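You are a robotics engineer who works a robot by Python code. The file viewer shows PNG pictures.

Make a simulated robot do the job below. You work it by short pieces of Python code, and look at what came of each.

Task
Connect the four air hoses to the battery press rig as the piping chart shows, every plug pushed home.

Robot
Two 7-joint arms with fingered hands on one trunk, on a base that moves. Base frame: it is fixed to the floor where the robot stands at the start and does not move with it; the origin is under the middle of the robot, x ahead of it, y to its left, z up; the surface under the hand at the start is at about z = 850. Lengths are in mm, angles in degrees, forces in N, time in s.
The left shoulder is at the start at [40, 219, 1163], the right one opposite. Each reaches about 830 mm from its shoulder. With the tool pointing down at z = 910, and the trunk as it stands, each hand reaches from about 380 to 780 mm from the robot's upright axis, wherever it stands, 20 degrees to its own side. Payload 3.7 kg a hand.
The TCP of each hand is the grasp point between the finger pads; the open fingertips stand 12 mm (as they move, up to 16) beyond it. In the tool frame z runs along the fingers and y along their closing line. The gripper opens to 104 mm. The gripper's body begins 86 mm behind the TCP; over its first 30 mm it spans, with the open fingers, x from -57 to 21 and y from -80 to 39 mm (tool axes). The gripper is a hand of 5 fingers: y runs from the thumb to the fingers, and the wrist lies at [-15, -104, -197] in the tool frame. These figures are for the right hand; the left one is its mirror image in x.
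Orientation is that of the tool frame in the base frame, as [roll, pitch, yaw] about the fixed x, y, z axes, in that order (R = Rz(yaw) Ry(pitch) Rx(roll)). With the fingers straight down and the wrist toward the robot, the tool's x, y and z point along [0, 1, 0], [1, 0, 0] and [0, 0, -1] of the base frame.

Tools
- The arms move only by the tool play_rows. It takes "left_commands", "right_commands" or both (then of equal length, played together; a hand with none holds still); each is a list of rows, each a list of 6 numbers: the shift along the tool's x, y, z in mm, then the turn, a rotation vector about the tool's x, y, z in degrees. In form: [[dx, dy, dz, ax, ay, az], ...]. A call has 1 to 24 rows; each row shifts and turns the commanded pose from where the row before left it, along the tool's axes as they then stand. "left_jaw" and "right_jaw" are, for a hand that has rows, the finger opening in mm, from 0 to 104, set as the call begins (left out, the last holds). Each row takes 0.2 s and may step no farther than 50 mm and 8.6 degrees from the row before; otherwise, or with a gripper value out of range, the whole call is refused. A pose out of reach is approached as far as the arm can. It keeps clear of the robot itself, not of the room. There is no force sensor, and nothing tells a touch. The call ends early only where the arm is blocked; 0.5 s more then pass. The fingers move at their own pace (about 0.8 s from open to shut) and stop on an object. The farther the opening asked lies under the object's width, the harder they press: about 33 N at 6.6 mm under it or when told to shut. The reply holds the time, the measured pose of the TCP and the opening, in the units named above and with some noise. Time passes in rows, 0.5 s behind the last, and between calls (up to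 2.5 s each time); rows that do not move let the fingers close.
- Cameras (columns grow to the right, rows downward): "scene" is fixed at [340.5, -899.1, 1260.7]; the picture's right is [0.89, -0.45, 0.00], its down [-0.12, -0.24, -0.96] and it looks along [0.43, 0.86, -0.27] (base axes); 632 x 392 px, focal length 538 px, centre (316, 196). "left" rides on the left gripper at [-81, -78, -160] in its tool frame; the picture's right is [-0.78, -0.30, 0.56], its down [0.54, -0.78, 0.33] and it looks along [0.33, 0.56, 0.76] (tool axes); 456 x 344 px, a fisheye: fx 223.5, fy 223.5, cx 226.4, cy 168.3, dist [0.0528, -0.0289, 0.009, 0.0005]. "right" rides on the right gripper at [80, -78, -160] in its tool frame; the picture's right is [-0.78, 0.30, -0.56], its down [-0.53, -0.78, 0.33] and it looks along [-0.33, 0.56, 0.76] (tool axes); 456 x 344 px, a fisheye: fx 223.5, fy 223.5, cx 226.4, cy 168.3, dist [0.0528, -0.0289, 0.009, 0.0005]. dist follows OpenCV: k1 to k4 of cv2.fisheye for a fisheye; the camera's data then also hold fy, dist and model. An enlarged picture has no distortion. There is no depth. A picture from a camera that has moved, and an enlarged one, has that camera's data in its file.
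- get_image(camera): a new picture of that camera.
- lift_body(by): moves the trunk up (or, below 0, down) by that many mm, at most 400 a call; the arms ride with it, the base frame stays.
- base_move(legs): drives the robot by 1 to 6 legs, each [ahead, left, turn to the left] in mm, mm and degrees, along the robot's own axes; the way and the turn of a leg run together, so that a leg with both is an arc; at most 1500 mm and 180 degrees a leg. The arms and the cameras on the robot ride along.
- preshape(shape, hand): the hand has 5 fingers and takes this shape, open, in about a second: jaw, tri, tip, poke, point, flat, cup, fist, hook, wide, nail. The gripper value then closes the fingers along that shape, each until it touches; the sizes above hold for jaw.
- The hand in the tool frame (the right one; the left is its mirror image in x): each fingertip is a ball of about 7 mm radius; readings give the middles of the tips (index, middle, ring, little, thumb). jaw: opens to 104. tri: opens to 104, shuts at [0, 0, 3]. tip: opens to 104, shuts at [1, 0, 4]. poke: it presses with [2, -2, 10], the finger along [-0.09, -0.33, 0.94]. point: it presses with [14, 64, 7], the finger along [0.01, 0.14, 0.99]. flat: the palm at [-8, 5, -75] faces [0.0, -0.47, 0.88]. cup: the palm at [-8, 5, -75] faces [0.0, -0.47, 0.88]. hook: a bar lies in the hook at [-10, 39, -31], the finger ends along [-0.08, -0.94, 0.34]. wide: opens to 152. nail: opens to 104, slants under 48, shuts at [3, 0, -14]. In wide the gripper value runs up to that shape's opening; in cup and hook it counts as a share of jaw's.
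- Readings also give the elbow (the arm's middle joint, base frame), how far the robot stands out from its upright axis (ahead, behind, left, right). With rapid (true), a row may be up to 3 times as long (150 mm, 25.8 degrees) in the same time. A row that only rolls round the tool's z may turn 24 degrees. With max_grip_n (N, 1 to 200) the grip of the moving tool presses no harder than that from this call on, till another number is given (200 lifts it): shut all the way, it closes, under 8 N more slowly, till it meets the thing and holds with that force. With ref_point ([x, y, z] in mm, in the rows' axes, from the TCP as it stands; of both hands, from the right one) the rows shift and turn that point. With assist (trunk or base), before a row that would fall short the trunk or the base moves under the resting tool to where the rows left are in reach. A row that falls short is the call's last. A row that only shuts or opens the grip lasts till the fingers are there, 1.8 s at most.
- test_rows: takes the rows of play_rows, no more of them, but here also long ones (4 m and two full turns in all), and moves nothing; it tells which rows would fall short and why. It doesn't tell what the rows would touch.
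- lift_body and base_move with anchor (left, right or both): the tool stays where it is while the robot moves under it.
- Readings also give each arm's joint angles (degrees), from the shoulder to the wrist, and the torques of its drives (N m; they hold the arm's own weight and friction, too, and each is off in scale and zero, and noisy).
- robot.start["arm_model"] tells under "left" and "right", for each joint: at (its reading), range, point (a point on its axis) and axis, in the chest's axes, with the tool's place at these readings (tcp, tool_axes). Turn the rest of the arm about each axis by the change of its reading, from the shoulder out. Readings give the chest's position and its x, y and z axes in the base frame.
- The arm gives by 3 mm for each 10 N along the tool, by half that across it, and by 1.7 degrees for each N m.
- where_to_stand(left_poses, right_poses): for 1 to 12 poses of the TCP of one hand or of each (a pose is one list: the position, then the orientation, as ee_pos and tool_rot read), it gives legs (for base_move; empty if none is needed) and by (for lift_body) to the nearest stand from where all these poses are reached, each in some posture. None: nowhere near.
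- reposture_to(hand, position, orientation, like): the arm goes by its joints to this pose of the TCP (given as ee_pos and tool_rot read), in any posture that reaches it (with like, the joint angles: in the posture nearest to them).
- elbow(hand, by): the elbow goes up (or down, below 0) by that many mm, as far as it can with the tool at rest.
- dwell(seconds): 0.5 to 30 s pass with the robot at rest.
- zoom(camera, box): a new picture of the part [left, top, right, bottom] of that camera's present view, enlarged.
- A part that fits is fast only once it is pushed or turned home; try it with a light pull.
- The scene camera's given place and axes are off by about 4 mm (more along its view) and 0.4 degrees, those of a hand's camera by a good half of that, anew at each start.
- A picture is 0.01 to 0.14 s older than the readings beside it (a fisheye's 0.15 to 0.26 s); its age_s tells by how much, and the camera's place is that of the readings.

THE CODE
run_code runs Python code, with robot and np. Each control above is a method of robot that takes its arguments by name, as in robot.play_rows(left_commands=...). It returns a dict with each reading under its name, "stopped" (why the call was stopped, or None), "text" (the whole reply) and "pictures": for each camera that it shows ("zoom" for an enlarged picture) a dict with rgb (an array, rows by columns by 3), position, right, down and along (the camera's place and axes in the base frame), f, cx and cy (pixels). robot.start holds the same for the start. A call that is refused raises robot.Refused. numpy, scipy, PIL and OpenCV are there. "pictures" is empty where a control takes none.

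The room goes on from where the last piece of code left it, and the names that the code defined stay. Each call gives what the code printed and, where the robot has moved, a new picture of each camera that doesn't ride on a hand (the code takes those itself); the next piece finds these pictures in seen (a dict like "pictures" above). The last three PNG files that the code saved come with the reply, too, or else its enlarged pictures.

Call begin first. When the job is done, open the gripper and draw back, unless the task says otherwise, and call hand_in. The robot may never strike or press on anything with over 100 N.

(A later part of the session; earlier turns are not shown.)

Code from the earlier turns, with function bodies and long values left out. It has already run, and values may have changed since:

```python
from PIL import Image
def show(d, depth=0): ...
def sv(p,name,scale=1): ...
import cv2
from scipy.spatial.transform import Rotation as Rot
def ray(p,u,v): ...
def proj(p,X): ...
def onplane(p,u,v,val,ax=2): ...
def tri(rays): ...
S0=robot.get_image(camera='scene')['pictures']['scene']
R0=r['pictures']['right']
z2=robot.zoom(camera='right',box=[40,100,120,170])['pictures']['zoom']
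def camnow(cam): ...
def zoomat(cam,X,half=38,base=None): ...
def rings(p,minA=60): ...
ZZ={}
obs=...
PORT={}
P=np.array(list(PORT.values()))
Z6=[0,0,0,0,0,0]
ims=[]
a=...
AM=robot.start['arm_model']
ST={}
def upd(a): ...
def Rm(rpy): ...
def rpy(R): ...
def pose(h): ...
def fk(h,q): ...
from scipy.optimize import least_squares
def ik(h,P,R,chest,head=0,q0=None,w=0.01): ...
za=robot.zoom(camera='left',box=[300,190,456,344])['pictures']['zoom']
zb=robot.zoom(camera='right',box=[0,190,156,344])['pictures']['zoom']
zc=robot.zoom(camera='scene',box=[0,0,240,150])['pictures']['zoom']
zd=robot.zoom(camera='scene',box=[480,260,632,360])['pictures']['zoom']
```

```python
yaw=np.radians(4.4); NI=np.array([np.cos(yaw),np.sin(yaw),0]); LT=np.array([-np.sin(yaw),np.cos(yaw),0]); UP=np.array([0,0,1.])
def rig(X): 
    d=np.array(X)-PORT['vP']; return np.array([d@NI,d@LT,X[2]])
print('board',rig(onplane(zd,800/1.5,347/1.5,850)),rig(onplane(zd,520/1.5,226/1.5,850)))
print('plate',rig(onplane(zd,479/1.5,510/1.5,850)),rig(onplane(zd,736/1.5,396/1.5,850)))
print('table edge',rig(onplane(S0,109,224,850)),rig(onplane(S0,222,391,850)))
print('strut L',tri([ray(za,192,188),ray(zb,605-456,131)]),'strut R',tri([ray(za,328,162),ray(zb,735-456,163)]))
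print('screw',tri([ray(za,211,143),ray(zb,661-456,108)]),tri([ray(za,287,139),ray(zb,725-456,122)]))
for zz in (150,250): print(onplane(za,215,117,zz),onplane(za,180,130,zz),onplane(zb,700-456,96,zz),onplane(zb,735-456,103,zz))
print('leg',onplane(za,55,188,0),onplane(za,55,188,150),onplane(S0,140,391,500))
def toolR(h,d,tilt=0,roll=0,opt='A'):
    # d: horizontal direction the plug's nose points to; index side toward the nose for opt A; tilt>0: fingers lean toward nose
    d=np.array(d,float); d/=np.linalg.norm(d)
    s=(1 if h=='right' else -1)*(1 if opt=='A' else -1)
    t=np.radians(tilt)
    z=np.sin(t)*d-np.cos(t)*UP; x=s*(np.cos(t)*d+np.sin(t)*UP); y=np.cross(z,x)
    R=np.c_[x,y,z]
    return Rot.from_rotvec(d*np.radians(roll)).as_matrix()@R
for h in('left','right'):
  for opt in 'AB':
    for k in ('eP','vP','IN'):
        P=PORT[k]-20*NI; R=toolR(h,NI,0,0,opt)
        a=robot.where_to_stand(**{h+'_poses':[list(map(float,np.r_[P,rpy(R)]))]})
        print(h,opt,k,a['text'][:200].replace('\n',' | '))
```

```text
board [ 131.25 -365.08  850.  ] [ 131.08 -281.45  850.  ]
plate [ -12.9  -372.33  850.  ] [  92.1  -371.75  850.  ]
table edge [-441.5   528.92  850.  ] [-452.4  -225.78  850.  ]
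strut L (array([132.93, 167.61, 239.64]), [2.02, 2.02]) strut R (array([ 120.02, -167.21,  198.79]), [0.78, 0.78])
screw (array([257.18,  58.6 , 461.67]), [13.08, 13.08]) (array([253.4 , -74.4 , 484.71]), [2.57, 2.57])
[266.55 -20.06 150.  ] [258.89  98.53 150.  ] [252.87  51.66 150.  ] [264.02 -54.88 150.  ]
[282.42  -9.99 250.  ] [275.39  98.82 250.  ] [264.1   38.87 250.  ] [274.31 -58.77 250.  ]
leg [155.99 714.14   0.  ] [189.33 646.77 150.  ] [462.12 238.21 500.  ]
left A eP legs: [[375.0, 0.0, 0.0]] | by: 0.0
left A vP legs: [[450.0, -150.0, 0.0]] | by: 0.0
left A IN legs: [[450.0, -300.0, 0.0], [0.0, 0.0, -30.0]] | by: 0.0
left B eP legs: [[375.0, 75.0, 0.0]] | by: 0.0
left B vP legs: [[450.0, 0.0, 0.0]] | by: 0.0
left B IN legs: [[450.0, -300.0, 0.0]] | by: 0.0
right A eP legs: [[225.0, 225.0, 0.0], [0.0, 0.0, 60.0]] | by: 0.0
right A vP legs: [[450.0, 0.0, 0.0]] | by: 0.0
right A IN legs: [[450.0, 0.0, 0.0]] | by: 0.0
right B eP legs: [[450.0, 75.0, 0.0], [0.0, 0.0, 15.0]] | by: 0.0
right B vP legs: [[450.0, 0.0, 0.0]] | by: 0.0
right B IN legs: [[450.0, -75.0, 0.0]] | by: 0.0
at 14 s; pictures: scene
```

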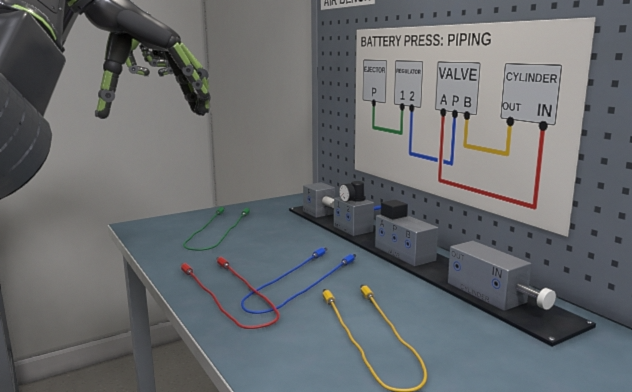

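```python
def mkrows(P0,R0,P1,R1,step=30,ang=7,nmin=1):
    rv=Rot.from_matrix(R0.T@R1).as_rotvec(); d=np.array(P1)-P0
    n=int(max(nmin,np.ceil(np.linalg.norm(d)/step),np.ceil(np.degrees(np.linalg.norm(rv))/ang)))
    rows=[];R=R0.copy()
    for i in range(n):
        rows.append([float(v) for v in np.r_[R.T@d/n,np.degrees(rv)/n]])
        R=R@Rot.from_rotvec(rv/n).as_matrix()
    return rows
def play(h,rows,jaw=None,**kw):
    a=None
    for i in range(0,len(rows),24):
        k={h+'_commands':rows[i:i+24]}; k.update(kw)
        if jaw is not None and i==0: k[h+'_jaw']=float(jaw)
        a=upd(robot.play_rows(**k))
        if a['stopped']: break
    return a
def err(h,P,R):
    p,r=pose(h); return p-P,np.degrees(Rot.from_matrix(r@R.T).as_rotvec())
def move(h,P,R=None,step=30,ang=7,jaw=None,v=True,**kw):
    p,r=pose(h)
    if R is None: R=r
    a=play(h,mkrows(p,r,np.array(P,float),R,step,ang),jaw,**kw)
    if v: print(h,'at',pose(h)[0],'err',*err(h,P,R),'q',np.round(ST[h+'_joint angles']),'w',ST[h+'_grip_width'])
    return a
def test(h,wps):
    p,r=pose(h); rows=[]
    for P,R in wps:
        rows+=mkrows(p,r,np.array(P,float),R,1000,170); p,r=np.array(P,float),R
    t=robot.test_rows(**{h+'_commands':rows}); print(t['text']); return t
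p,r=pose('left')
R1=Rot.from_euler('y',35,degrees=True).as_matrix()@Rot.from_euler('z',-60,degrees=True).as_matrix()@r
test('left',[(p+[-40,0,-40],R1)])
R2=Rot.from_euler('z',-90,degrees=True).as_matrix()@r
test('left',[(p+[-40,0,-40],R2)])
R3=Rot.from_euler('z',90,degrees=True).as_matrix()@r
test('left',[(p+[-40,0,-40],R3)])
for R in (R1,R2,R3): print(R@np.array([0.33,0.56,0.76]))
```

```text
every row is in reach
left fingertips at the last pose, as now bent (base frame): [[508.0, 169.0, 1172.0], [528.0, 191.0, 1198.0], [542.0, 202.0, 1198.0], [553.0, 208.0, 1197.0], [496.0, 195.0, 1181.0]]
every row is in reach
left fingertips at the last pose, as now bent (base frame): [[493.0, 168.0, 1177.0], [505.0, 187.0, 1210.0], [521.0, 190.0, 1218.0], [532.0, 191.0, 1224.0], [493.0, 198.0, 1178.0]]
every row is in reach
left fingertips at the last pose, as now bent (base frame): [[499.0, 198.0, 1177.0], [487.0, 179.0, 1210.0], [471.0, 176.0, 1218.0], [460.0, 175.0, 1224.0], [499.0, 168.0, 1178.0]]
[ 0.03 -0.32 -0.95]
[ 0.33 -0.56 -0.76]
[-0.33  0.56 -0.76]
at 14 s; pictures: scene
```

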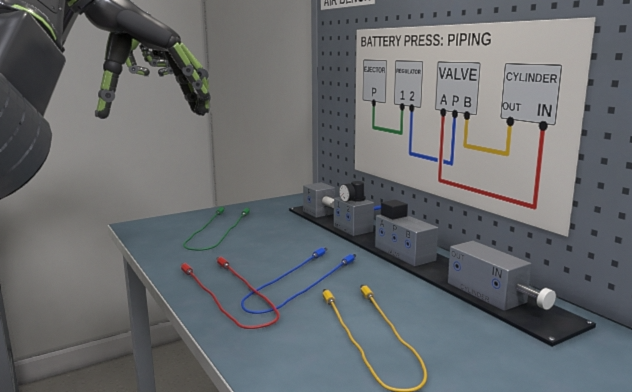

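```python
R4=Rot.from_euler('y',25,degrees=True).as_matrix()@Rot.from_euler('z',75,degrees=True).as_matrix()@r
t=test('left',[(p+[-60,120,-60],R4)])
if 'every row' in t['text']:
    move('left',p+[-60,120,-60],R4)
    c1=camnow('left'); sv(c1,'a.png',2)
    c2=camnow('right'); sv(c2,'b.png',2)
```

```text
every row is in reach
left fingertips at the last pose, as now bent (base frame): [[488.0, 317.0, 1153.0], [487.0, 301.0, 1190.0], [476.0, 303.0, 1204.0], [468.0, 305.0, 1214.0], [481.0, 288.0, 1157.0]]
left at [ 476.6  304.6 1144.4] err [1.4 1.3 2.6] [ 0.16 -0.04 -0.11] q [ 132.   28. -129.   75.  104. -116.   95.] w 14.7
at 17 s; pictures: scene, a.png, b.png
```

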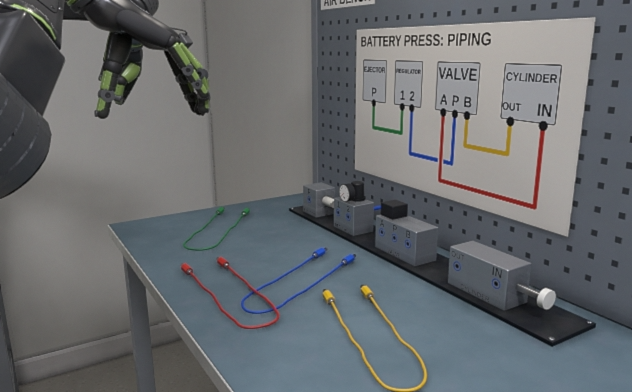

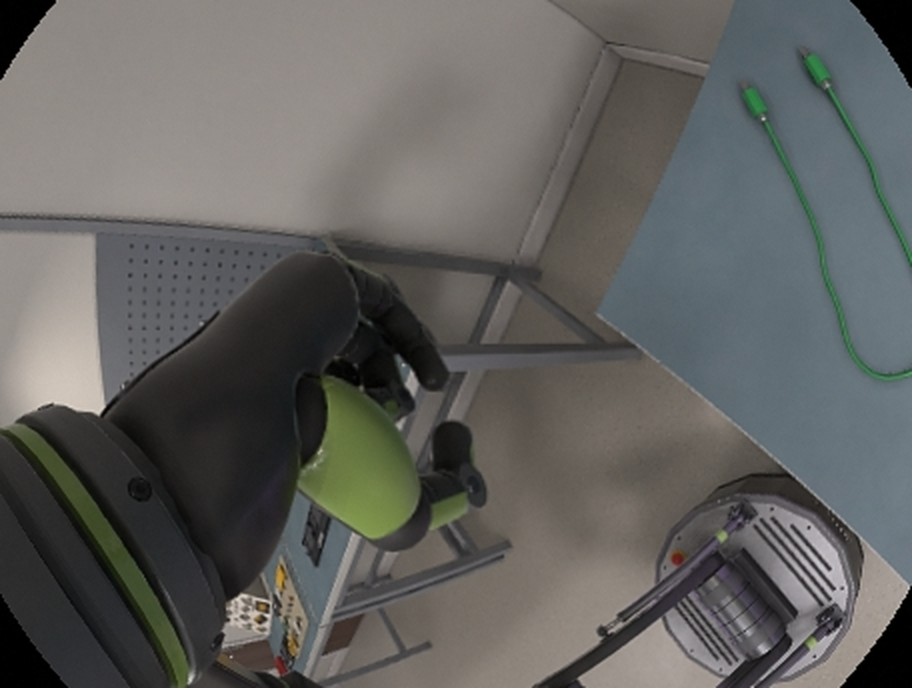

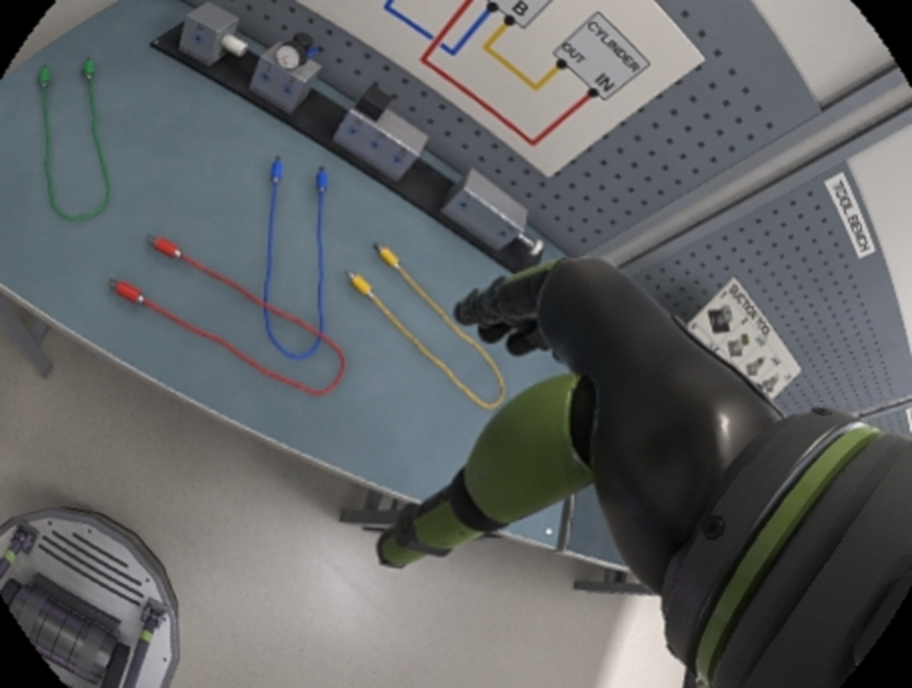

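```python
move('left',p+[0,0,0],r)
rng=np.random.default_rng(0)
def bestik(h,P,R,chest,head=0,n=4):
    best=None
    for i in range(n):
        rg=np.array(AM[h]['range'])
        q0=np.array(AM[h]['at'])+ (rng.normal(size=7)*40 if i else 0)
        q,e,pts=ik(h,P,R,np.array(chest,float),head,q0,w=0.002)
        mar=np.min(np.minimum(q-rg[:,0],rg[:,1]-q))
        sc=-e*10+min(mar,25)
        if best is None or sc>best[0]: best=(sc,q,e,pts,mar)
    return best
import time;t0=time.time()
for h,opt in (('right','A'),('left','B')):
  for tilt in (0,30):
    for bx in (220,300):
      s=''
      for dy in (-100,0,100,200,300,400):
        by=PORT['vP'][1]+(dy if h=='right' else -dy+100)
        sc,q,e,pts,mar=bestik(h,PORT['vP']-15*NI,toolR(h,NI,tilt,0,opt),[bx,by,1163],4.4,2)
        s+=f' [{by-PORT["vP"][1]:.0f}: e{e:.0f} m{mar:.0f} el{q[3]:.0f}]'
      print(h,opt,tilt,bx,s)
print(time.time()-t0)
```

```text
left at [ 534.1  182.3 1202.1] err [-1.1 -1.   0.3] [-0.1 -0.1  0.2] q [ 133.   40. -108.   92.   94.  -76.   51.] w 14.7
right A 0 220  [-100: e95 m3 el17] [0: e59 m4 el7] [100: e32 m6 el8] [200: e15 m6 el8] [300: e8 m6 el8] [400: e12 m6 el8]
right A 0 300  [-100: e55 m3 el25] [0: e12 m3 el12] [100: e0 m12 el41] [200: e0 m3 el57] [300: e0 m9 el62] [400: e0 m17 el59]
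right A 30 220  [-100: e47 m3 el24] [0: e4 m3 el12] [100: e0 m15 el48] [200: e0 m15 el62] [300: e0 m18 el66] [400: e0 m17 el63]
right A 30 300  [-100: e14 m3 el36] [0: e0 m8 el59] [100: e0 m6 el78] [200: e0 m11 el88] [300: e0 m14 el91] [400: e0 m15 el89]
left B 0 220  [200: e105 m3 el19] [100: e75 m4 el7] [0: e57 m5 el7] [-100: e50 m6 el8] [-200: e53 m6 el8] [-300: e66 m5 el7]
left B 0 300  [200: e56 m3 el24] [100: e22 m3 el9] [0: e4 m6 el8] [-100: e0 m20 el22] [-200: e1 m6 el8] [-300: e15 m6 el8]
left B 30 220  [200: e56 m3 el26] [100: e15 m3 el11] [0: e0 m20 el28] [-100: e0 m34 el38] [-200: e0 m33 el35] [-300: e2 m6 el8]
left B 30 300  [200: e8 m3 el34] [100: e0 m21 el56] [0: e0 m36 el69] [-100: e0 m50 el74] [-200: e0 m53 el73] [-300: e0 m39 el64]
161.7502884864807
at 20 s; pictures: scene
```

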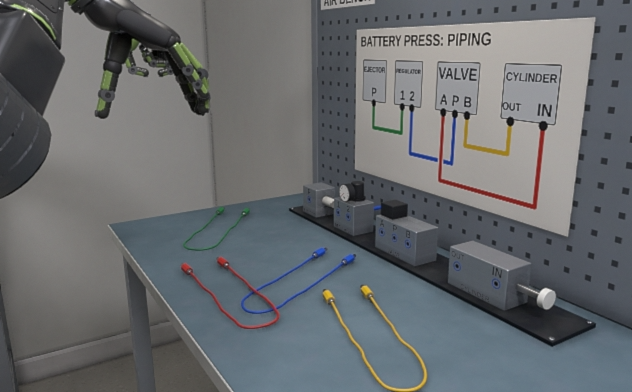

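```python
print('legs',onplane(R0,42/2,372/2,0),onplane(R0,342/2,515/2,0),onplane(R0,575/2,585/2,0))
a=upd(robot.base_move(legs=[[170,40,0],[0,0,4.3]]))
print(a['text'])
```

```text
legs [479.   416.81   0.  ] [ 572.66 -561.03    0.  ] [  655.12 -1638.86     0.  ]
time_s: 22.6
left_ee_pos: [689.3, 262.1, 1200.7]
left_tool_rot: [-179.9, 0.1, 94.5]
left_grip_width: 14.7
left_shape: nail
left_fingertips: [[-3.2, 15.0, -14.1], [8.7, -3.5, -46.8], [25.4, -6.8, -54.6], [36.1, -8.4, -61.8], [-3.1, -15.5, -14.8]]
left_joint angles: [133.4, 39.5, -107.5, 91.7, 94.5, -76.4, 51.2]
left_joint torques: [14.37, -2.06, 5.71, -3.97, -0.53, 0.39, 0.05]
left_elbow: [370.9, 464.3, 1336.6]
right_ee_pos: [646.3, -108.3, 1187.0]
right_tool_rot: [-179.9, 0.0, 94.2]
right_grip_width: 103.4
right_shape: jaw
right_fingertips: [[6.4, 58.2, 2.8], [-11.0, 58.9, 4.5], [-28.0, 59.0, -0.2], [-43.0, 56.5, -19.3], [1.0, -59.3, 2.1]]
right_joint angles: [96.3, 41.5, -52.3, 109.0, -107.4, 111.6, -123.4]
right_joint torques: [12.51, -1.19, 4.84, -1.23, -0.61, -0.43, 0.1]
right_elbow: [482.3, -353.7, 1204.8]
trunk travel left (down, up): [-400.0, 71.0]
robot x, y, heading: [170.9, 39.9, 4.4]
stands out: [593.0, 343.0, 481.0, 494.0]
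chest position: [172.1, 40.8, 1162.9]
chest axes: [[0.9972, 0.0744, -0.0024], [-0.0744, 0.9972, -0.0002], [0.0024, 0.0004, 1.0]]
at 23 s; pictures: scene
```

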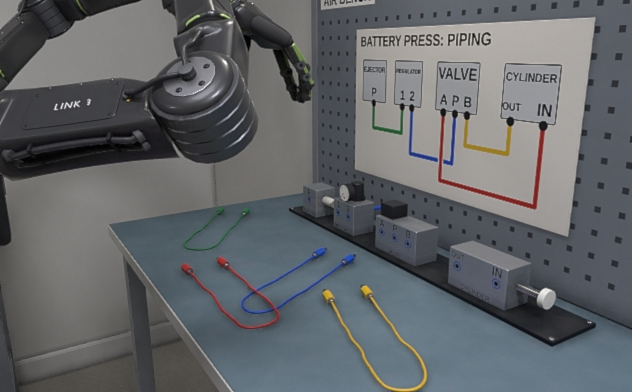

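```python
print(onplane(S0,10,240,40,1),onplane(S0,5,180,40,1))
CAL=[]  # (cam, tcp pos, tcp R, pic meta, port, uv)
def meta(p): return {k:v for k,v in p.items() if k!='rgb'}
def ringfit(p,uv0,rad):
    # subpixel centre of a blue ring near uv0
    best=None
    for a,b,c,d in rings(p,30):
        dd=np.linalg.norm((a+c)/2-uv0)
        if dd<rad and np.linalg.norm(a-c)<1.0 and (best is None or dd<best[0]): best=(dd,(a+c)/2)
    return None if best is None else best[1]
def calview(cam,names=None,half=30):
    b=camnow(cam); got=[]
    for g,ks in (('ej',['eP']),('reg',['r1','r2']),('val',['vA','vP','vB']),('c1',['OUT']),('c2',['IN'])):
        if names and not set(ks)&set(names): continue
        X=np.mean([PORT[k] for k in ks],0); u,v=proj(b,X)
        if not(10<u<446 and 10<v<334) or np.hypot(u-226,v-168)>235: continue
        p=zoomat(cam,X,half,b)
        for k in ks:
            dist=np.linalg.norm(PORT[k]-p['position'])
            uv=ringfit(p,proj(p,PORT[k]),p['f']*12/dist)
            if uv is not None: CAL.append((cam,meta(p),k,uv)); got.append(k)
    print(cam,got); return b
for k,(g,s,a_,b_) in obs.items():
    for cam,uv in (('scene',s),('left',a_),('right',b_)): CAL.append((cam,meta(ZZ[g,cam]),k,np.array(uv)))
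b1=calview('left');b2=calview('right')
a=upd(robot.base_move(legs=[[110,0,0]]))
print(ST['robot x, y, heading'])
b1=calview('left');b2=calview('right')
Image.fromarray(np.hstack([b1['rgb'],b2['rgb']])).save('a.png')
```

```text
[269.16  40.   964.5 ] [ 275.37   40.   1062.  ]
left ['eP', 'r1', 'r2', 'vA', 'vP', 'vB']
right ['eP', 'r1', 'r2', 'vA', 'vP', 'vB', 'IN']
[274.3, 49.6, 4.4]
left ['eP', 'r1', 'r2', 'vA', 'vP']
right ['r1', 'r2', 'vA', 'vP', 'vB', 'OUT']
at 24 s; pictures: scene, a.png
```

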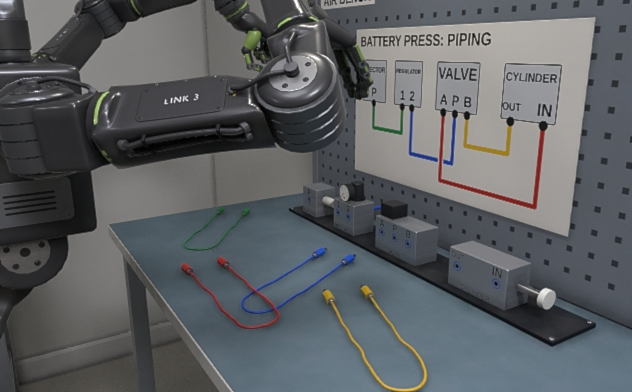

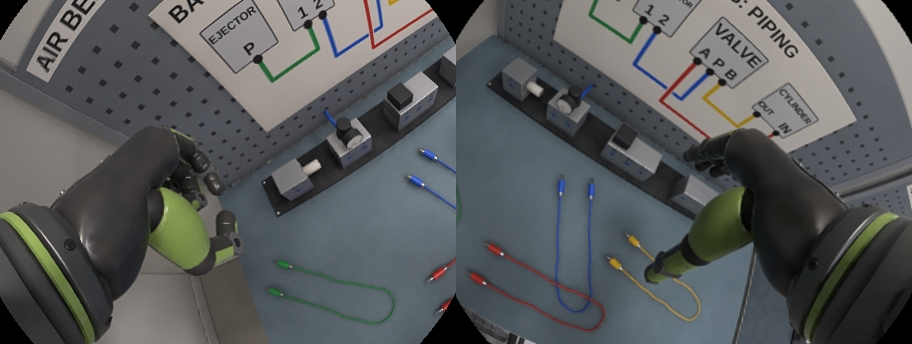

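```python
upd(robot.preshape(shape='tip',hand='left'))
def dirv(deg): return np.array([np.cos(np.radians(deg)),np.sin(np.radians(deg)),0])
RI=toolR('left',NI,30,0,'B')
def safe(h,P,R,**kw):
    p,r=pose(h)
    rows=mkrows(p,r,np.array(P,float),R,50,8)
    ok=True
    t=robot.test_rows(**{h+'_commands':mkrows(p,r,np.array(P,float),R,1000,170)})
    if 'every row is in reach' not in t['text']:
        print('NOT REACHABLE',t['text']); return False
    a=move(h,P,R,**kw); return not a['stopped']
ims=[]
for P,R in (([760,250,1050],toolR('left',dirv(60),30,0,'B')),([780,200,1000],RI),([820,120,950],RI)):
    if not safe('left',P,R,jaw=40): break
    upd(robot.dwell(seconds=0.5)); ims.append(calview('left')['rgb'])
Image.fromarray(np.hstack(ims)).save('a.png')
```

```text
left at [ 762.1  251.3 1048.8] err [ 2.1  1.3 -1.2] [0.22 0.17 0.05] q [ 125.   42. -118.  122.   62.  -65.   44.] w 39.4
left ['eP', 'r1', 'r2']
left at [ 779.3  198.7 1000. ] err [-0.7 -1.3  0. ] [ 0.02 -0.2   0.  ] q [ 116.   48. -120.  110.  102.  -29.  -44.] w 39.4
left ['eP', 'r1', 'vA', 'vP', 'vB', 'OUT', 'IN']
left at [820.7 122.1 950.1] err [0.7 2.1 0.1] [ 0.02 -0.2   0.  ] q [ 108.   30. -122.  100.   91.  -20.  -29.] w 39.5
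left ['r2', 'vP', 'vB', 'OUT', 'IN']
at 34 s; pictures: scene, a.png
```

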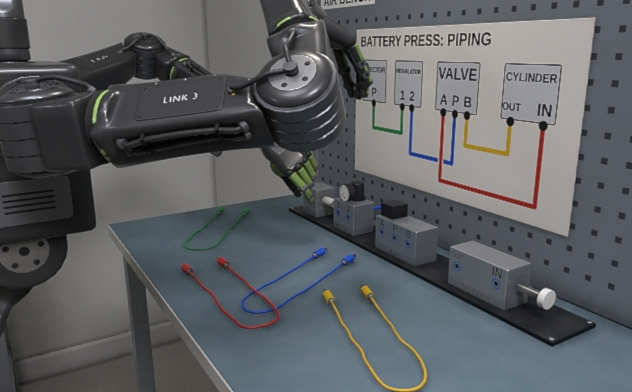

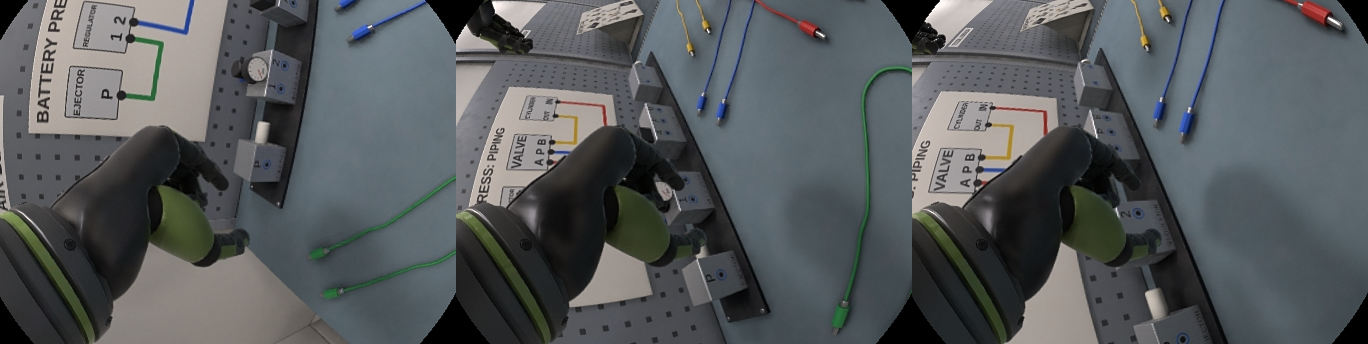

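```python
ims=[]
RO=toolR('right',dirv(94.4),0,0,'A')
def RZ(d): return Rot.from_euler('z',d,degrees=True).as_matrix()
def RY(d): return Rot.from_euler('y',d,degrees=True).as_matrix()
def RX(d): return Rot.from_euler('x',d,degrees=True).as_matrix()
for P,R,j in (([790,-300,1020],RY(-20)@RO,20),([760,-170,980],RZ(30)@RY(-25)@RO,20),([800,-90,1000],RZ(40)@RO,20)):
    if not safe('right',P,R,jaw=j): break
    upd(robot.dwell(seconds=0.5)); ims.append(calview('right')['rgb'])
Image.fromarray(np.hstack(ims)).save('a.png')
```

```text
right at [ 791.6 -301.5 1019.7] err [ 1.6 -1.5 -0.3] [-0.01  0.15  0.06] q [  66.   90.  -64.  122. -129.   46. -132.] w 19.4
right ['vA', 'vP', 'vB', 'OUT', 'IN']
right at [ 760.9 -169.3  982.3] err [0.9 0.7 2.3] [ 0.11 -0.24 -0.18] q [  59.   84.  -68.  128. -127.   26. -148.] w 19.4
right ['r1', 'r2', 'vA', 'vP', 'vB', 'IN']
right at [799.7 -91.  999. ] err [-0.3 -1.  -1. ] [-0.14  0.14  0.  ] q [  80.   54.  -70.  106. -100.   67. -168.] w 19.4
right ['r1', 'r2', 'OUT', 'IN']
at 42 s; pictures: scene, a.png
```

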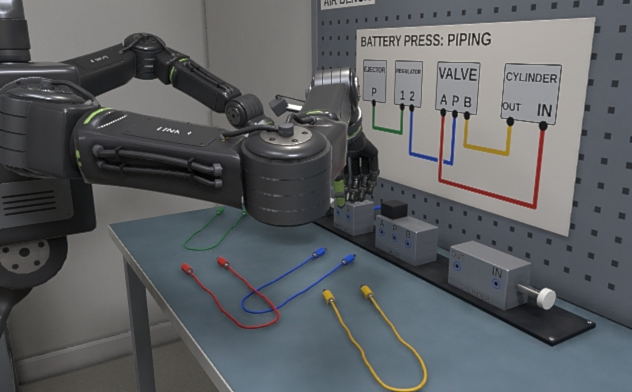

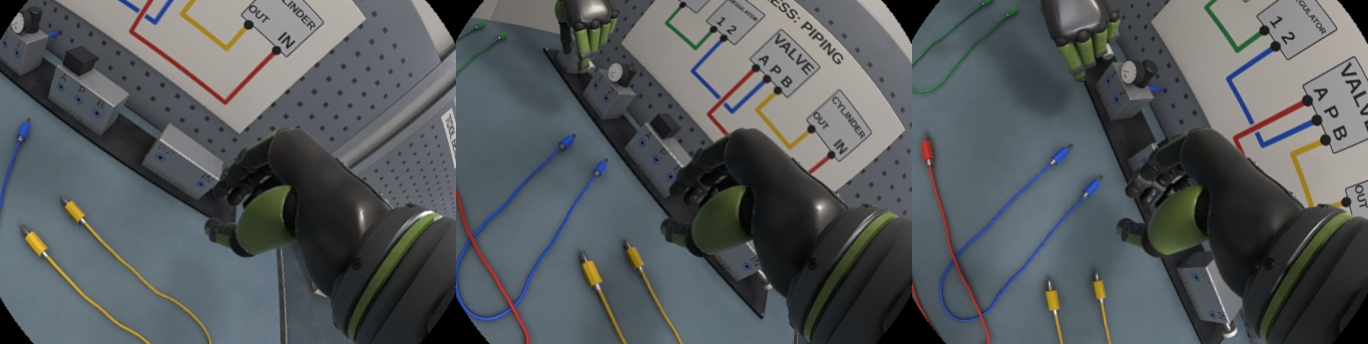

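```python
CC={c:np.zeros(6) for c in('scene','left','right')}
def fixp(p,cam,c=None):
    c=CC[cam] if c is None else c
    B=np.c_[p['right'],p['down'],p['along']]
    B2=B@Rot.from_rotvec(np.radians(c[3:])).as_matrix()
    q=dict(p); q['position']=p['position']+B@c[:3]; q['right'],q['down'],q['along']=B2.T; q['cam']=cam
    return q
names=list(PORT)
def bundle():
    global CC
    cams=list(CC)
    x0=np.r_[np.concatenate([CC[c] for c in cams]),np.concatenate([PORT[k] for k in names])]
    B=np.array([np.c_[m['right'],m['down'],m['along']] for _,m,_,_ in CAL]); O=np.array([m['position'] for _,m,_,_ in CAL])
    D=np.array([[(uv[0]-m['cx'])/m['f'],(uv[1]-m['cy'])/m['f'],1] for _,m,_,uv in CAL]); D/=np.linalg.norm(D,axis=1)[:,None]
    ci=np.array([cams.index(c) for c,_,_,_ in CAL]); pi=np.array([names.index(k) for _,_,k,_ in CAL])
    def res(x):
        c=x[:18].reshape(3,6); P=x[18:].reshape(-1,3)
        Rc=Rot.from_rotvec(np.radians(c[:,3:])).as_matrix()
        o=O+np.einsum('nij,nj->ni',B,c[ci,:3]); d=np.einsum('nij,njk,nk->ni',B,Rc[ci],D)
        return np.cross(P[pi]-o,d)
    def f(x):
        c=x[:18].reshape(3,6); sg=np.array([[4,4,6,.4,.4,.4],[2.5]*3+[.25]*3,[2.5]*3+[.25]*3])
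        w=np.where(ci==0,4,1/0.5)[:,None]
        return np.r_[(res(x)*w).ravel(),(c/sg).ravel()]
    s=least_squares(f,x0,loss='soft_l1',f_scale=2)
    for i,c in enumerate(cams): CC[c]=s.x[6*i:6*i+6]
    for i,k in enumerate(names): PORT[k]=s.x[18+3*i:21+3*i]
    e=np.linalg.norm(res(s.x),axis=1)
    for i,c in enumerate(cams): print(c,CC[c],'rms',np.sqrt(np.mean(e[ci==i]**2)).round(2),'max',e[ci==i].max().round(2))
    for k in names: print(k,PORT[k])
    P=np.array([PORT[k] for k in names]); print('yaw',-np.degrees(np.arctan(np.polyfit(P[:,1],P[:,0],1)[0])))
    return e
e=bundle(); print(e.round(1))
```

```text
scene [-1.78  0.34 10.71 -0.01 -0.11  0.12] rms 0.08 max 0.1
left [ 4.63  1.98  4.63  0.08 -0.1  -0.15] rms 0.73 max 1.25
right [-1.57  0.17  0.23  0.05  0.22 -0.05] rms 0.72 max 1.14
eP [900.38 258.   895.78]
r1 [910.68 128.84 896.15]
r2 [913.77  89.06 896.21]
vA [922.96 -30.13 896.79]
vP [926.03 -69.86 896.89]
vB [ 929.23 -109.42  896.94]
OUT [ 939.34 -236.39  897.48]
IN [ 945.86 -319.49  897.65]
yaw 4.494601938172291
[0.1 0.3 0.2 0.1 0.2 0.3 0.1 0.2 0.4 0.  0.3 0.3 0.  0.3 0.4 0.1 0.4 0.5 0.1 0.3 0.6 0.1 0.4 0.7 0.8 0.8 0.9 0.9 1.  0.9 0.5 0.7 0.7 0.8 0.8 0.8 1.
 0.4 1.  1.1 1.2 1.2 0.7 0.6 0.5 0.7 0.8 1.  0.7 0.5 0.5 0.4 0.3 0.4 0.6 0.6 0.8 1.1 0.9 0.8 0.8 0.8 0.7 1.  0.9 0.7 0.7 0.5 1.1 1.  0.8 0.6 0.6 0.4
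 0.4 0.5 1.  1.1]
at 42 s; pictures: none, as the robot has not moved
```

```python
def shot(cam,X,mm=35,base=None):
    b=base if base is not None else camnow(cam)
    bb=fixp(b,cam); dist=np.linalg.norm(np.array(X)-b['position'])
    half=max(mm/dist*b['f'],33 if cam=='scene' else 30)
    u,v=proj(bb,X); H,W=b['rgb'].shape[:2]; hx=half*(632/392 if cam=='scene' else 1); hy=half
    u=min(max(u,hx),W-hx); v=min(max(v,hy),H-hy)
    return fixp(robot.zoom(camera=cam,box=[float(u-hx),float(v-hy),float(u+hx),float(v+hy)])['pictures']['zoom'],cam)
def tile(ims,name,h=600):
    out=[cv2.resize(i,(int(i.shape[1]*h/i.shape[0]),h),interpolation=cv2.INTER_CUBIC) for i in ims]
    Image.fromarray(np.hstack(out)).save(name)
safe('right',[790,-260,1000],RY(-20)@RO)
safe('left',[800,-20,960],toolR('left',dirv(28),30,0,'B'),jaw=40)
upd(robot.dwell(seconds=0.5))
X=np.array([842,-42,857])
V=[shot(c,X) for c in('scene','left','right')]
for v,n in zip(V,'abc'): sv(v,n+'.png',2 if n!='a' else 1.5)
```

```text
right at [ 789.3 -261.2 1000.5] err [-0.7 -1.2  0.5] [-0.09 -0.06 -0.13] q [  66.   85.  -67.  127. -139.   52. -122.] w 19.4
left at [799.5 -20.  959.1] err [-0.5  0.  -0.9] [-0.23  0.44 -0.  ] q [ 103.    6. -109.   96.   54.  -50.   34.] w 39.5
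at 46 s; pictures: scene, a.png, b.png, c.png
```

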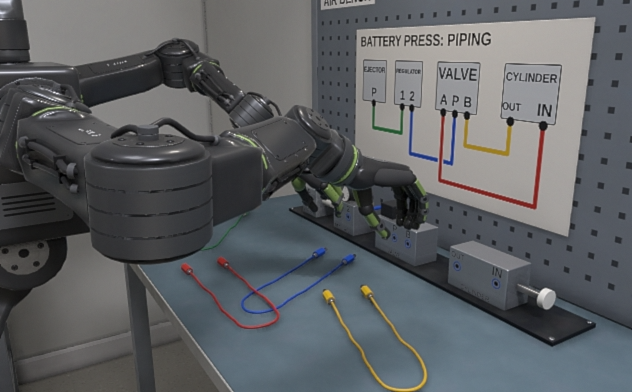

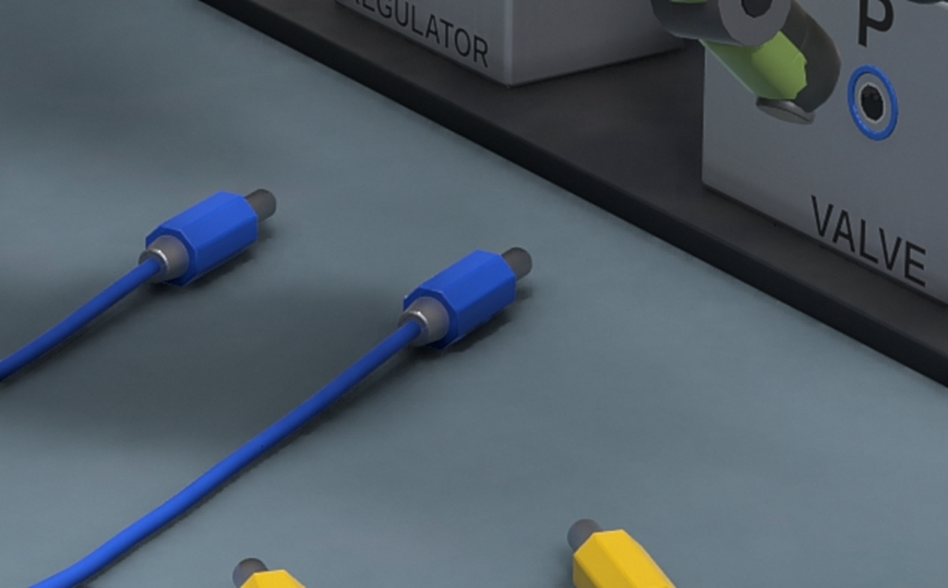

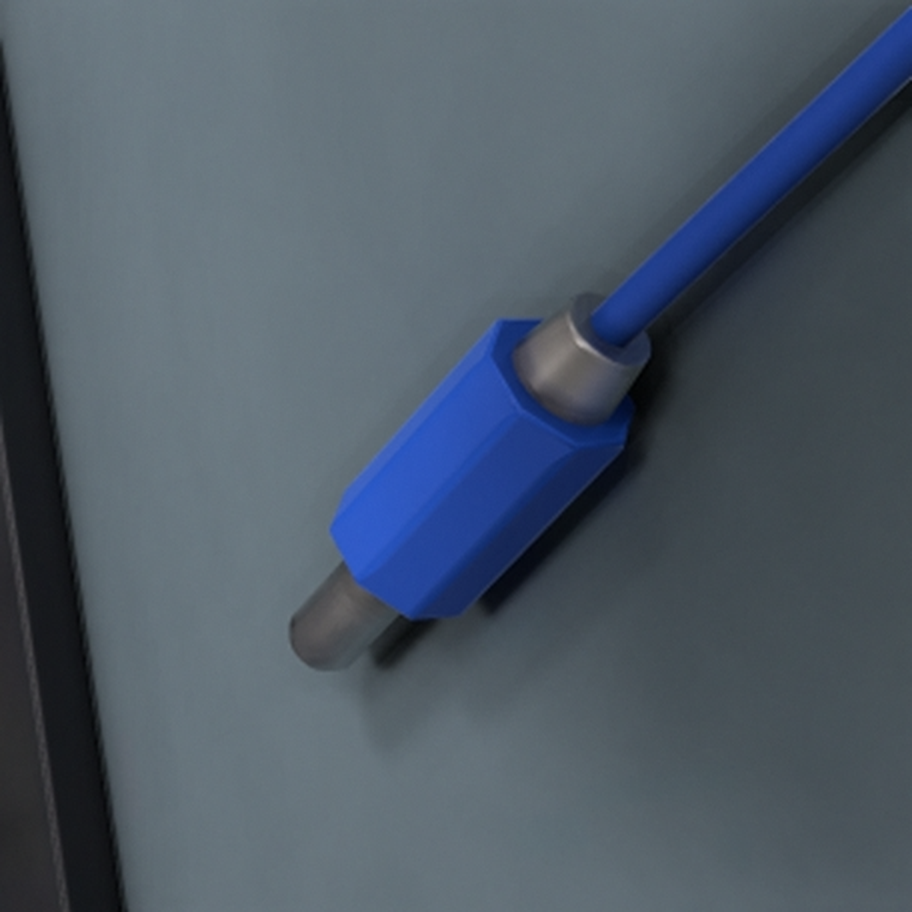

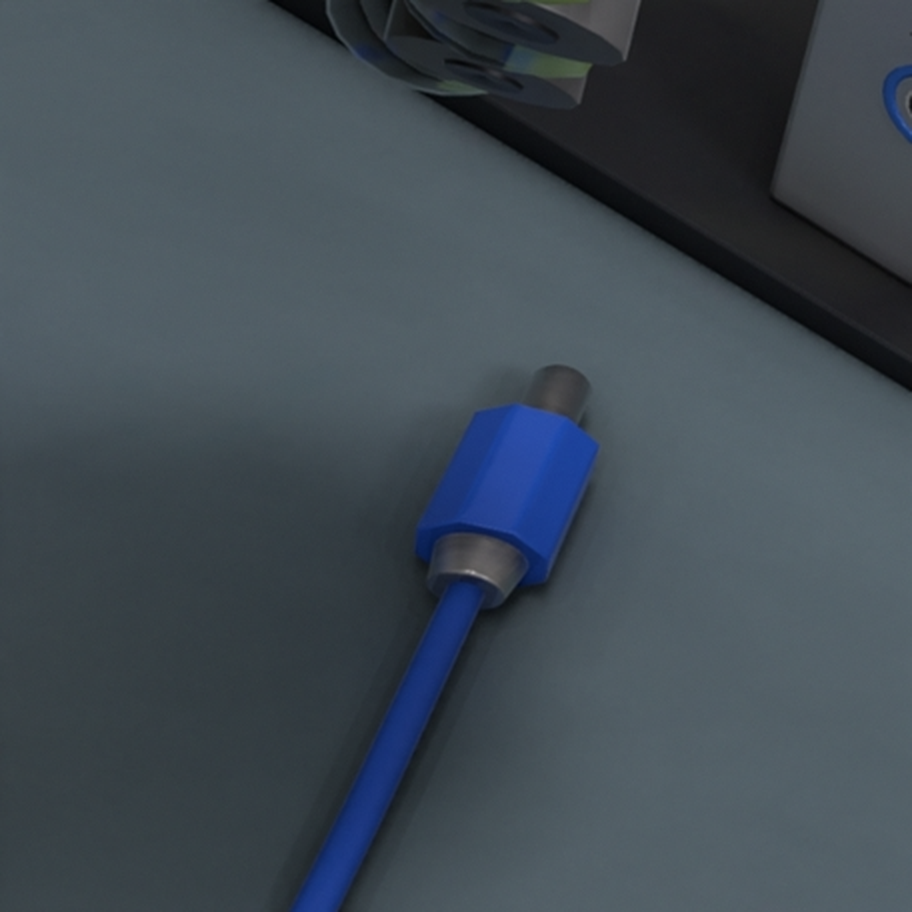

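```python
G=dict(Lb=26.,W=14.,Ln=15.,Dn=7.)
def cmask(p,col):
    hsv=cv2.cvtColor(cv2.GaussianBlur(p['rgb'],(0,0),0.8),cv2.COLOR_RGB2HSV).astype(float)
    H,S,Vv=hsv[...,0]*2,hsv[...,1]/255,hsv[...,2]
    hc,hw,s0={'blue':(225,16,.52),'red':(0,18,.45),'yellow':(46,12,.42),'green':(137,24,.45)}[col]
    dh=np.abs((H-hc+180)%360-180)
    return ((dh<hw)&(S>s0)&(Vv>50)).astype(np.uint8)
def axes(yw,pt,rl):
    a=np.array([np.cos(np.radians(yw))*np.cos(np.radians(pt)),np.sin(np.radians(yw))*np.cos(np.radians(pt)),np.sin(np.radians(pt))])
    l=np.cross(UP,a); l/=np.linalg.norm(l); u=np.cross(a,l); c,s=np.cos(np.radians(rl)),np.sin(np.radians(rl))
    return a,c*l+s*u,-s*l+c*u
def pj(p,X):
    c=(X-p['position'])@np.c_[p['right'],p['down'],p['along']]
    return np.c_[p['cx']+p['f']*c[:,0]/c[:,2],p['cy']+p['f']*c[:,1]/c[:,2]]
def bodypts(x,g=None):
    g=g or G; a,l,u=axes(*x[3:6]); t=np.radians(22.5+45*np.arange(8)); r=g['W']/2/np.cos(np.pi/8)
    ring=r*(np.outer(np.cos(t),l)+np.outer(np.sin(t),u))
    return np.r_[x[:3]+a*g['Lb']/2+ring,x[:3]-a*g['Lb']/2+ring]
def nosepts(x,g=None):
    g=g or G; a,l,u=axes(*x[3:6]); t=np.radians(15*np.arange(24)); ring=np.outer(np.cos(t),l)+np.outer(np.sin(t),u)
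    r=g['Dn']/2; f=x[:3]+a*g['Lb']/2
    return np.r_[f+ring*r,f+a*(g['Ln']-g.get('ch',2))+ring*r,f+a*g['Ln']+ring*(r-g.get('cr',1.3))]
from scipy.spatial import ConvexHull
def sdist(uv,pts):
    eq=ConvexHull(uv).equations
    return (pts@eq[:,:2].T+eq[:,2]).max(1)
def contourpts(p,col,x):
    m=cmask(p,col); ppm=p['f']/((x[:3]-p['position'])@p['along'])
    k=int(ppm*5.2)|1
    op=cv2.morphologyEx(m,cv2.MORPH_OPEN,cv2.getStructuringElement(cv2.MORPH_ELLIPSE,(k,k)))
    n,lab,st,cen=cv2.connectedComponentsWithStats(op)
    if n<2: return np.zeros((0,2)),ppm
    c=pj(p,x[None,:3])[0]; d=np.linalg.norm(cen[1:]-c,axis=1)/ppm
    keep=[i+1 for i in range(n-1) if d[i]<max(13,d.min()+0.1) and d[i]<25]
    op=np.isin(lab,keep).astype(np.uint8)
    k2=int(ppm*3)|1
    near=cv2.dilate(op,cv2.getStructuringElement(cv2.MORPH_ELLIPSE,(k2,k2)))
    cs,_=cv2.findContours(m,cv2.RETR_EXTERNAL,cv2.CHAIN_APPROX_NONE)
    pts=np.concatenate([c_[:,0] for c_ in cs]); pts=pts[near[pts[:,1],pts[:,0]]>0]
    return pts[::2].astype(float)+0.5,ppm
def fitplug(V,col,x0,size=False,prior=None,offs=0.7,v=True):
    x=np.array(x0,float); data=[contourpts(p,col,x) for p in V]
    n=len(V); y=np.r_[x,np.zeros(2*n),G['Lb'],G['W']]
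    pr=np.array([30,30,30,30,30,30.]) if prior is None else np.array(prior,float)
    def f(y,sc):
        g=dict(G); 
        if size: g['Lb'],g['W']=y[-2:]
        out=[]
        for i,(p,(pts,ppm)) in enumerate(zip(V,data)):
            if len(pts)==0: continue
            d=(sdist(pj(p,bodypts(y[:6],g))+y[6+2*i:8+2*i]*ppm,pts)+0.4)/ppm
            s=np.where(d>0,sc*2,sc)
            out.append(np.sign(d)*np.sqrt(np.log1p((d/s)**2))*s/sc*np.sqrt(20/ppm)*0.7)
        out+= [y[6:-2]/offs,(y[:6]-x)/pr,(y[-2:]-[G['Lb'],G['W']])*.01]
        return np.concatenate(out)
    for sc in (3,1,0.4,0.2):
        y=least_squares(f,y,args=(sc,),max_nfev=25,diff_step=None,x_scale=1.0).x
    if v: print('plug',y[:6],'offs',y[6:-2],('size',y[-2:]) if size else '')
    return y,data
def overlay(p,x,off=(0,0),pts=None,sc=2,extra=()):
    im=cv2.resize(p['rgb'],None,fx=sc,fy=sc,interpolation=cv2.INTER_CUBIC)
    ppm=p['f']/((x[:3]-p['position'])@p['along'])
    for X,c in ((bodypts(x),(255,255,255)),(nosepts(x),(255,0,255))):
        uv=(pj(p,X)+np.array(off)*ppm)*sc-0.5; uv=uv[ConvexHull(uv).vertices]
        cv2.polylines(im,[np.round(uv*16).astype(np.int32)],True,c,1,cv2.LINE_AA,4)
    if pts is not None:
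        for q in pts: cv2.circle(im,(int(q[0]*sc),int(q[1]*sc)),1,(255,128,0),-1)
    for X in extra:
        q=pj(p,np.array([X]))[0]*sc; cv2.drawMarker(im,(int(q[0]),int(q[1])),(0,255,255),cv2.MARKER_CROSS,12,1)
    return im
def crop(im,p,X,mm,sc=2):
    ppm=p['f']/((X-p['position'])@p['along']); c=pj(p,np.array([X]))[0]*sc; h=int(mm*ppm*sc)
    return cv2.getRectSubPix(im,(2*h,2*h),(float(c[0]),float(c[1])))
def showfit(V,y,data,name='a.png',mm=30,extra=(),pts=False,ahead=6):
    X=y[:3]+axes(*y[3:6])[0]*ahead
    tile([crop(overlay(p,y[:6],y[6+2*i:8+2*i],data[i][0] if pts else None,3,extra),p,X,mm,3) for i,p in enumerate(V)],name,520 if len(V)>2 else 700)
t0=time.time()
y,data=fitplug(V,'blue',[838,-42,858,28,0,0],size=True); print(time.time()-t0)
G['Lb'],G['W']=y[-2:]
showfit(V,y,data,pts=True)
```

```text
plug [841.43 -39.19 854.39  29.51   0.23   1.29] offs [-0.62 -0.67  0.46  0.42  0.64 -0.69] ('size', array([22.8, 14. ]))
10.930030584335327
at 46 s; pictures: a.png
```

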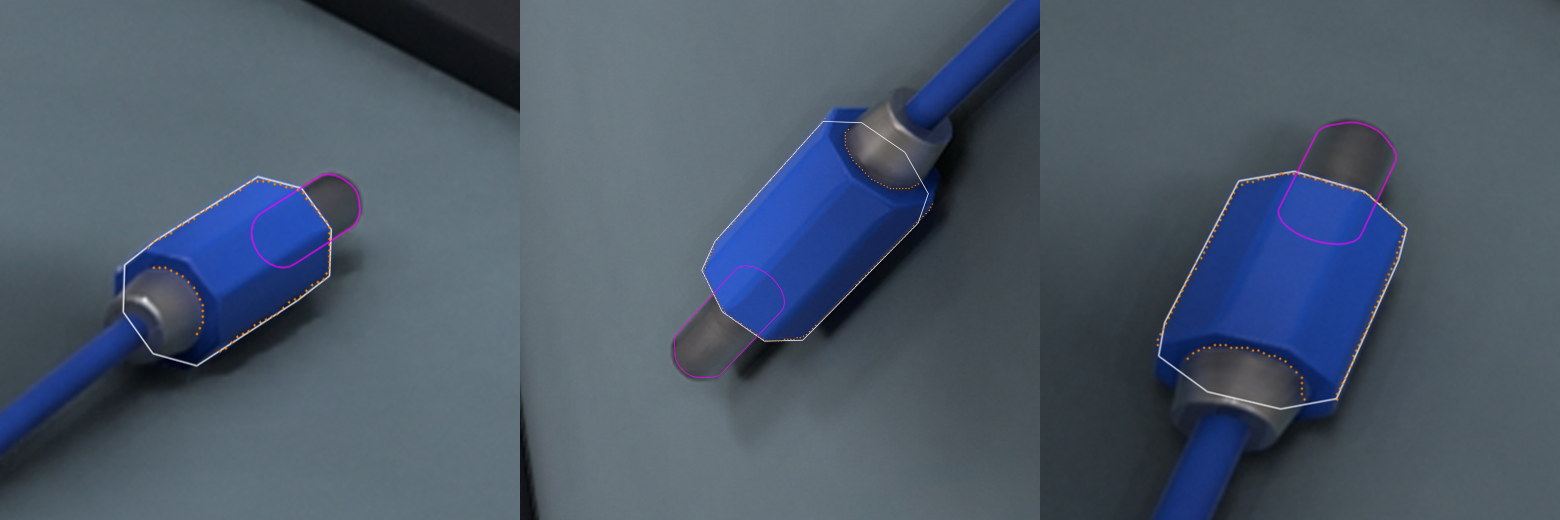

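```python
def contourpts(p,col,x):
    m=cmask(p,col); ppm=p['f']/((x[:3]-p['position'])@p['along'])
    k=int(ppm*4.8)|1
    op=cv2.morphologyEx(m,cv2.MORPH_OPEN,cv2.getStructuringElement(cv2.MORPH_ELLIPSE,(k,k)))
    n,lab,st,cen=cv2.connectedComponentsWithStats(op)
    if n<2: return np.zeros((0,2)),ppm
    c=pj(p,x[None,:3])[0]; d=np.linalg.norm(cen[1:]-c,axis=1)/ppm
    keep=[i+1 for i in range(n-1) if d[i]<max(13,d.min()+0.1) and d[i]<25]
    op=np.isin(lab,keep).astype(np.uint8)
    near=cv2.distanceTransform(1-op,cv2.DIST_L2,3)<ppm*4
    cs,_=cv2.findContours(m,cv2.RETR_EXTERNAL,cv2.CHAIN_APPROX_NONE)
    pts=np.concatenate([c_[:,0] for c_ in cs]); pts=pts[near[pts[:,1],pts[:,0]]]
    return pts[::2].astype(float)+0.5,ppm
G['Lb']=26.
y,data=fitplug(V,'blue',y[:6],size=True)
G['Lb'],G['W']=y[-2:]; G['Dn']=7.2; G['ch']=2.5;G['cr']=1.8;G['Ln']=16
showfit(V,y,data,pts=True)
def tips(h='left'):
    p,r=pose(h); f=np.array(ST[h+'_fingertips']); return [p+r@f[0],p+r@f[4]]
def grasp_pose(x,tilt=30,back=2.5,dz=1.0,h='left',opt='B'):
    a=dirv(x[3]); R=toolR(h,a,tilt,0,opt)
    return x[:3]-a*back+UP*dz-R@np.array([0,0,3.2]),R
xb=y[:6].copy()
Pg,Rg=grasp_pose(xb)
safe('left',Pg+[0,0,25],Rg,jaw=32)
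upd(robot.dwell(seconds=0.5))
V2=[shot(c,xb[:3]+[0,0,12],40) for c in('scene','left','right')]
tile([crop(overlay(p,xb,extra=tips()),p,xb[:3]+[0,0,12],40) for p in V2],'b.png',520)
```

```text
plug [840.35 -39.74 854.59  29.71   0.15  -0.06] offs [-0.52 -0.5   0.57  0.39  0.74 -0.59] ('size', array([25.24, 13.9 ]))
left at [837.  -41.  883.6] err [0.21 0.78 0.23] [ 0.12 -0.04 -0.16] q [  93.   -1. -113.   80.   48.  -45.   34.] w 31.5
at 47 s; pictures: scene, a.png, b.png
```

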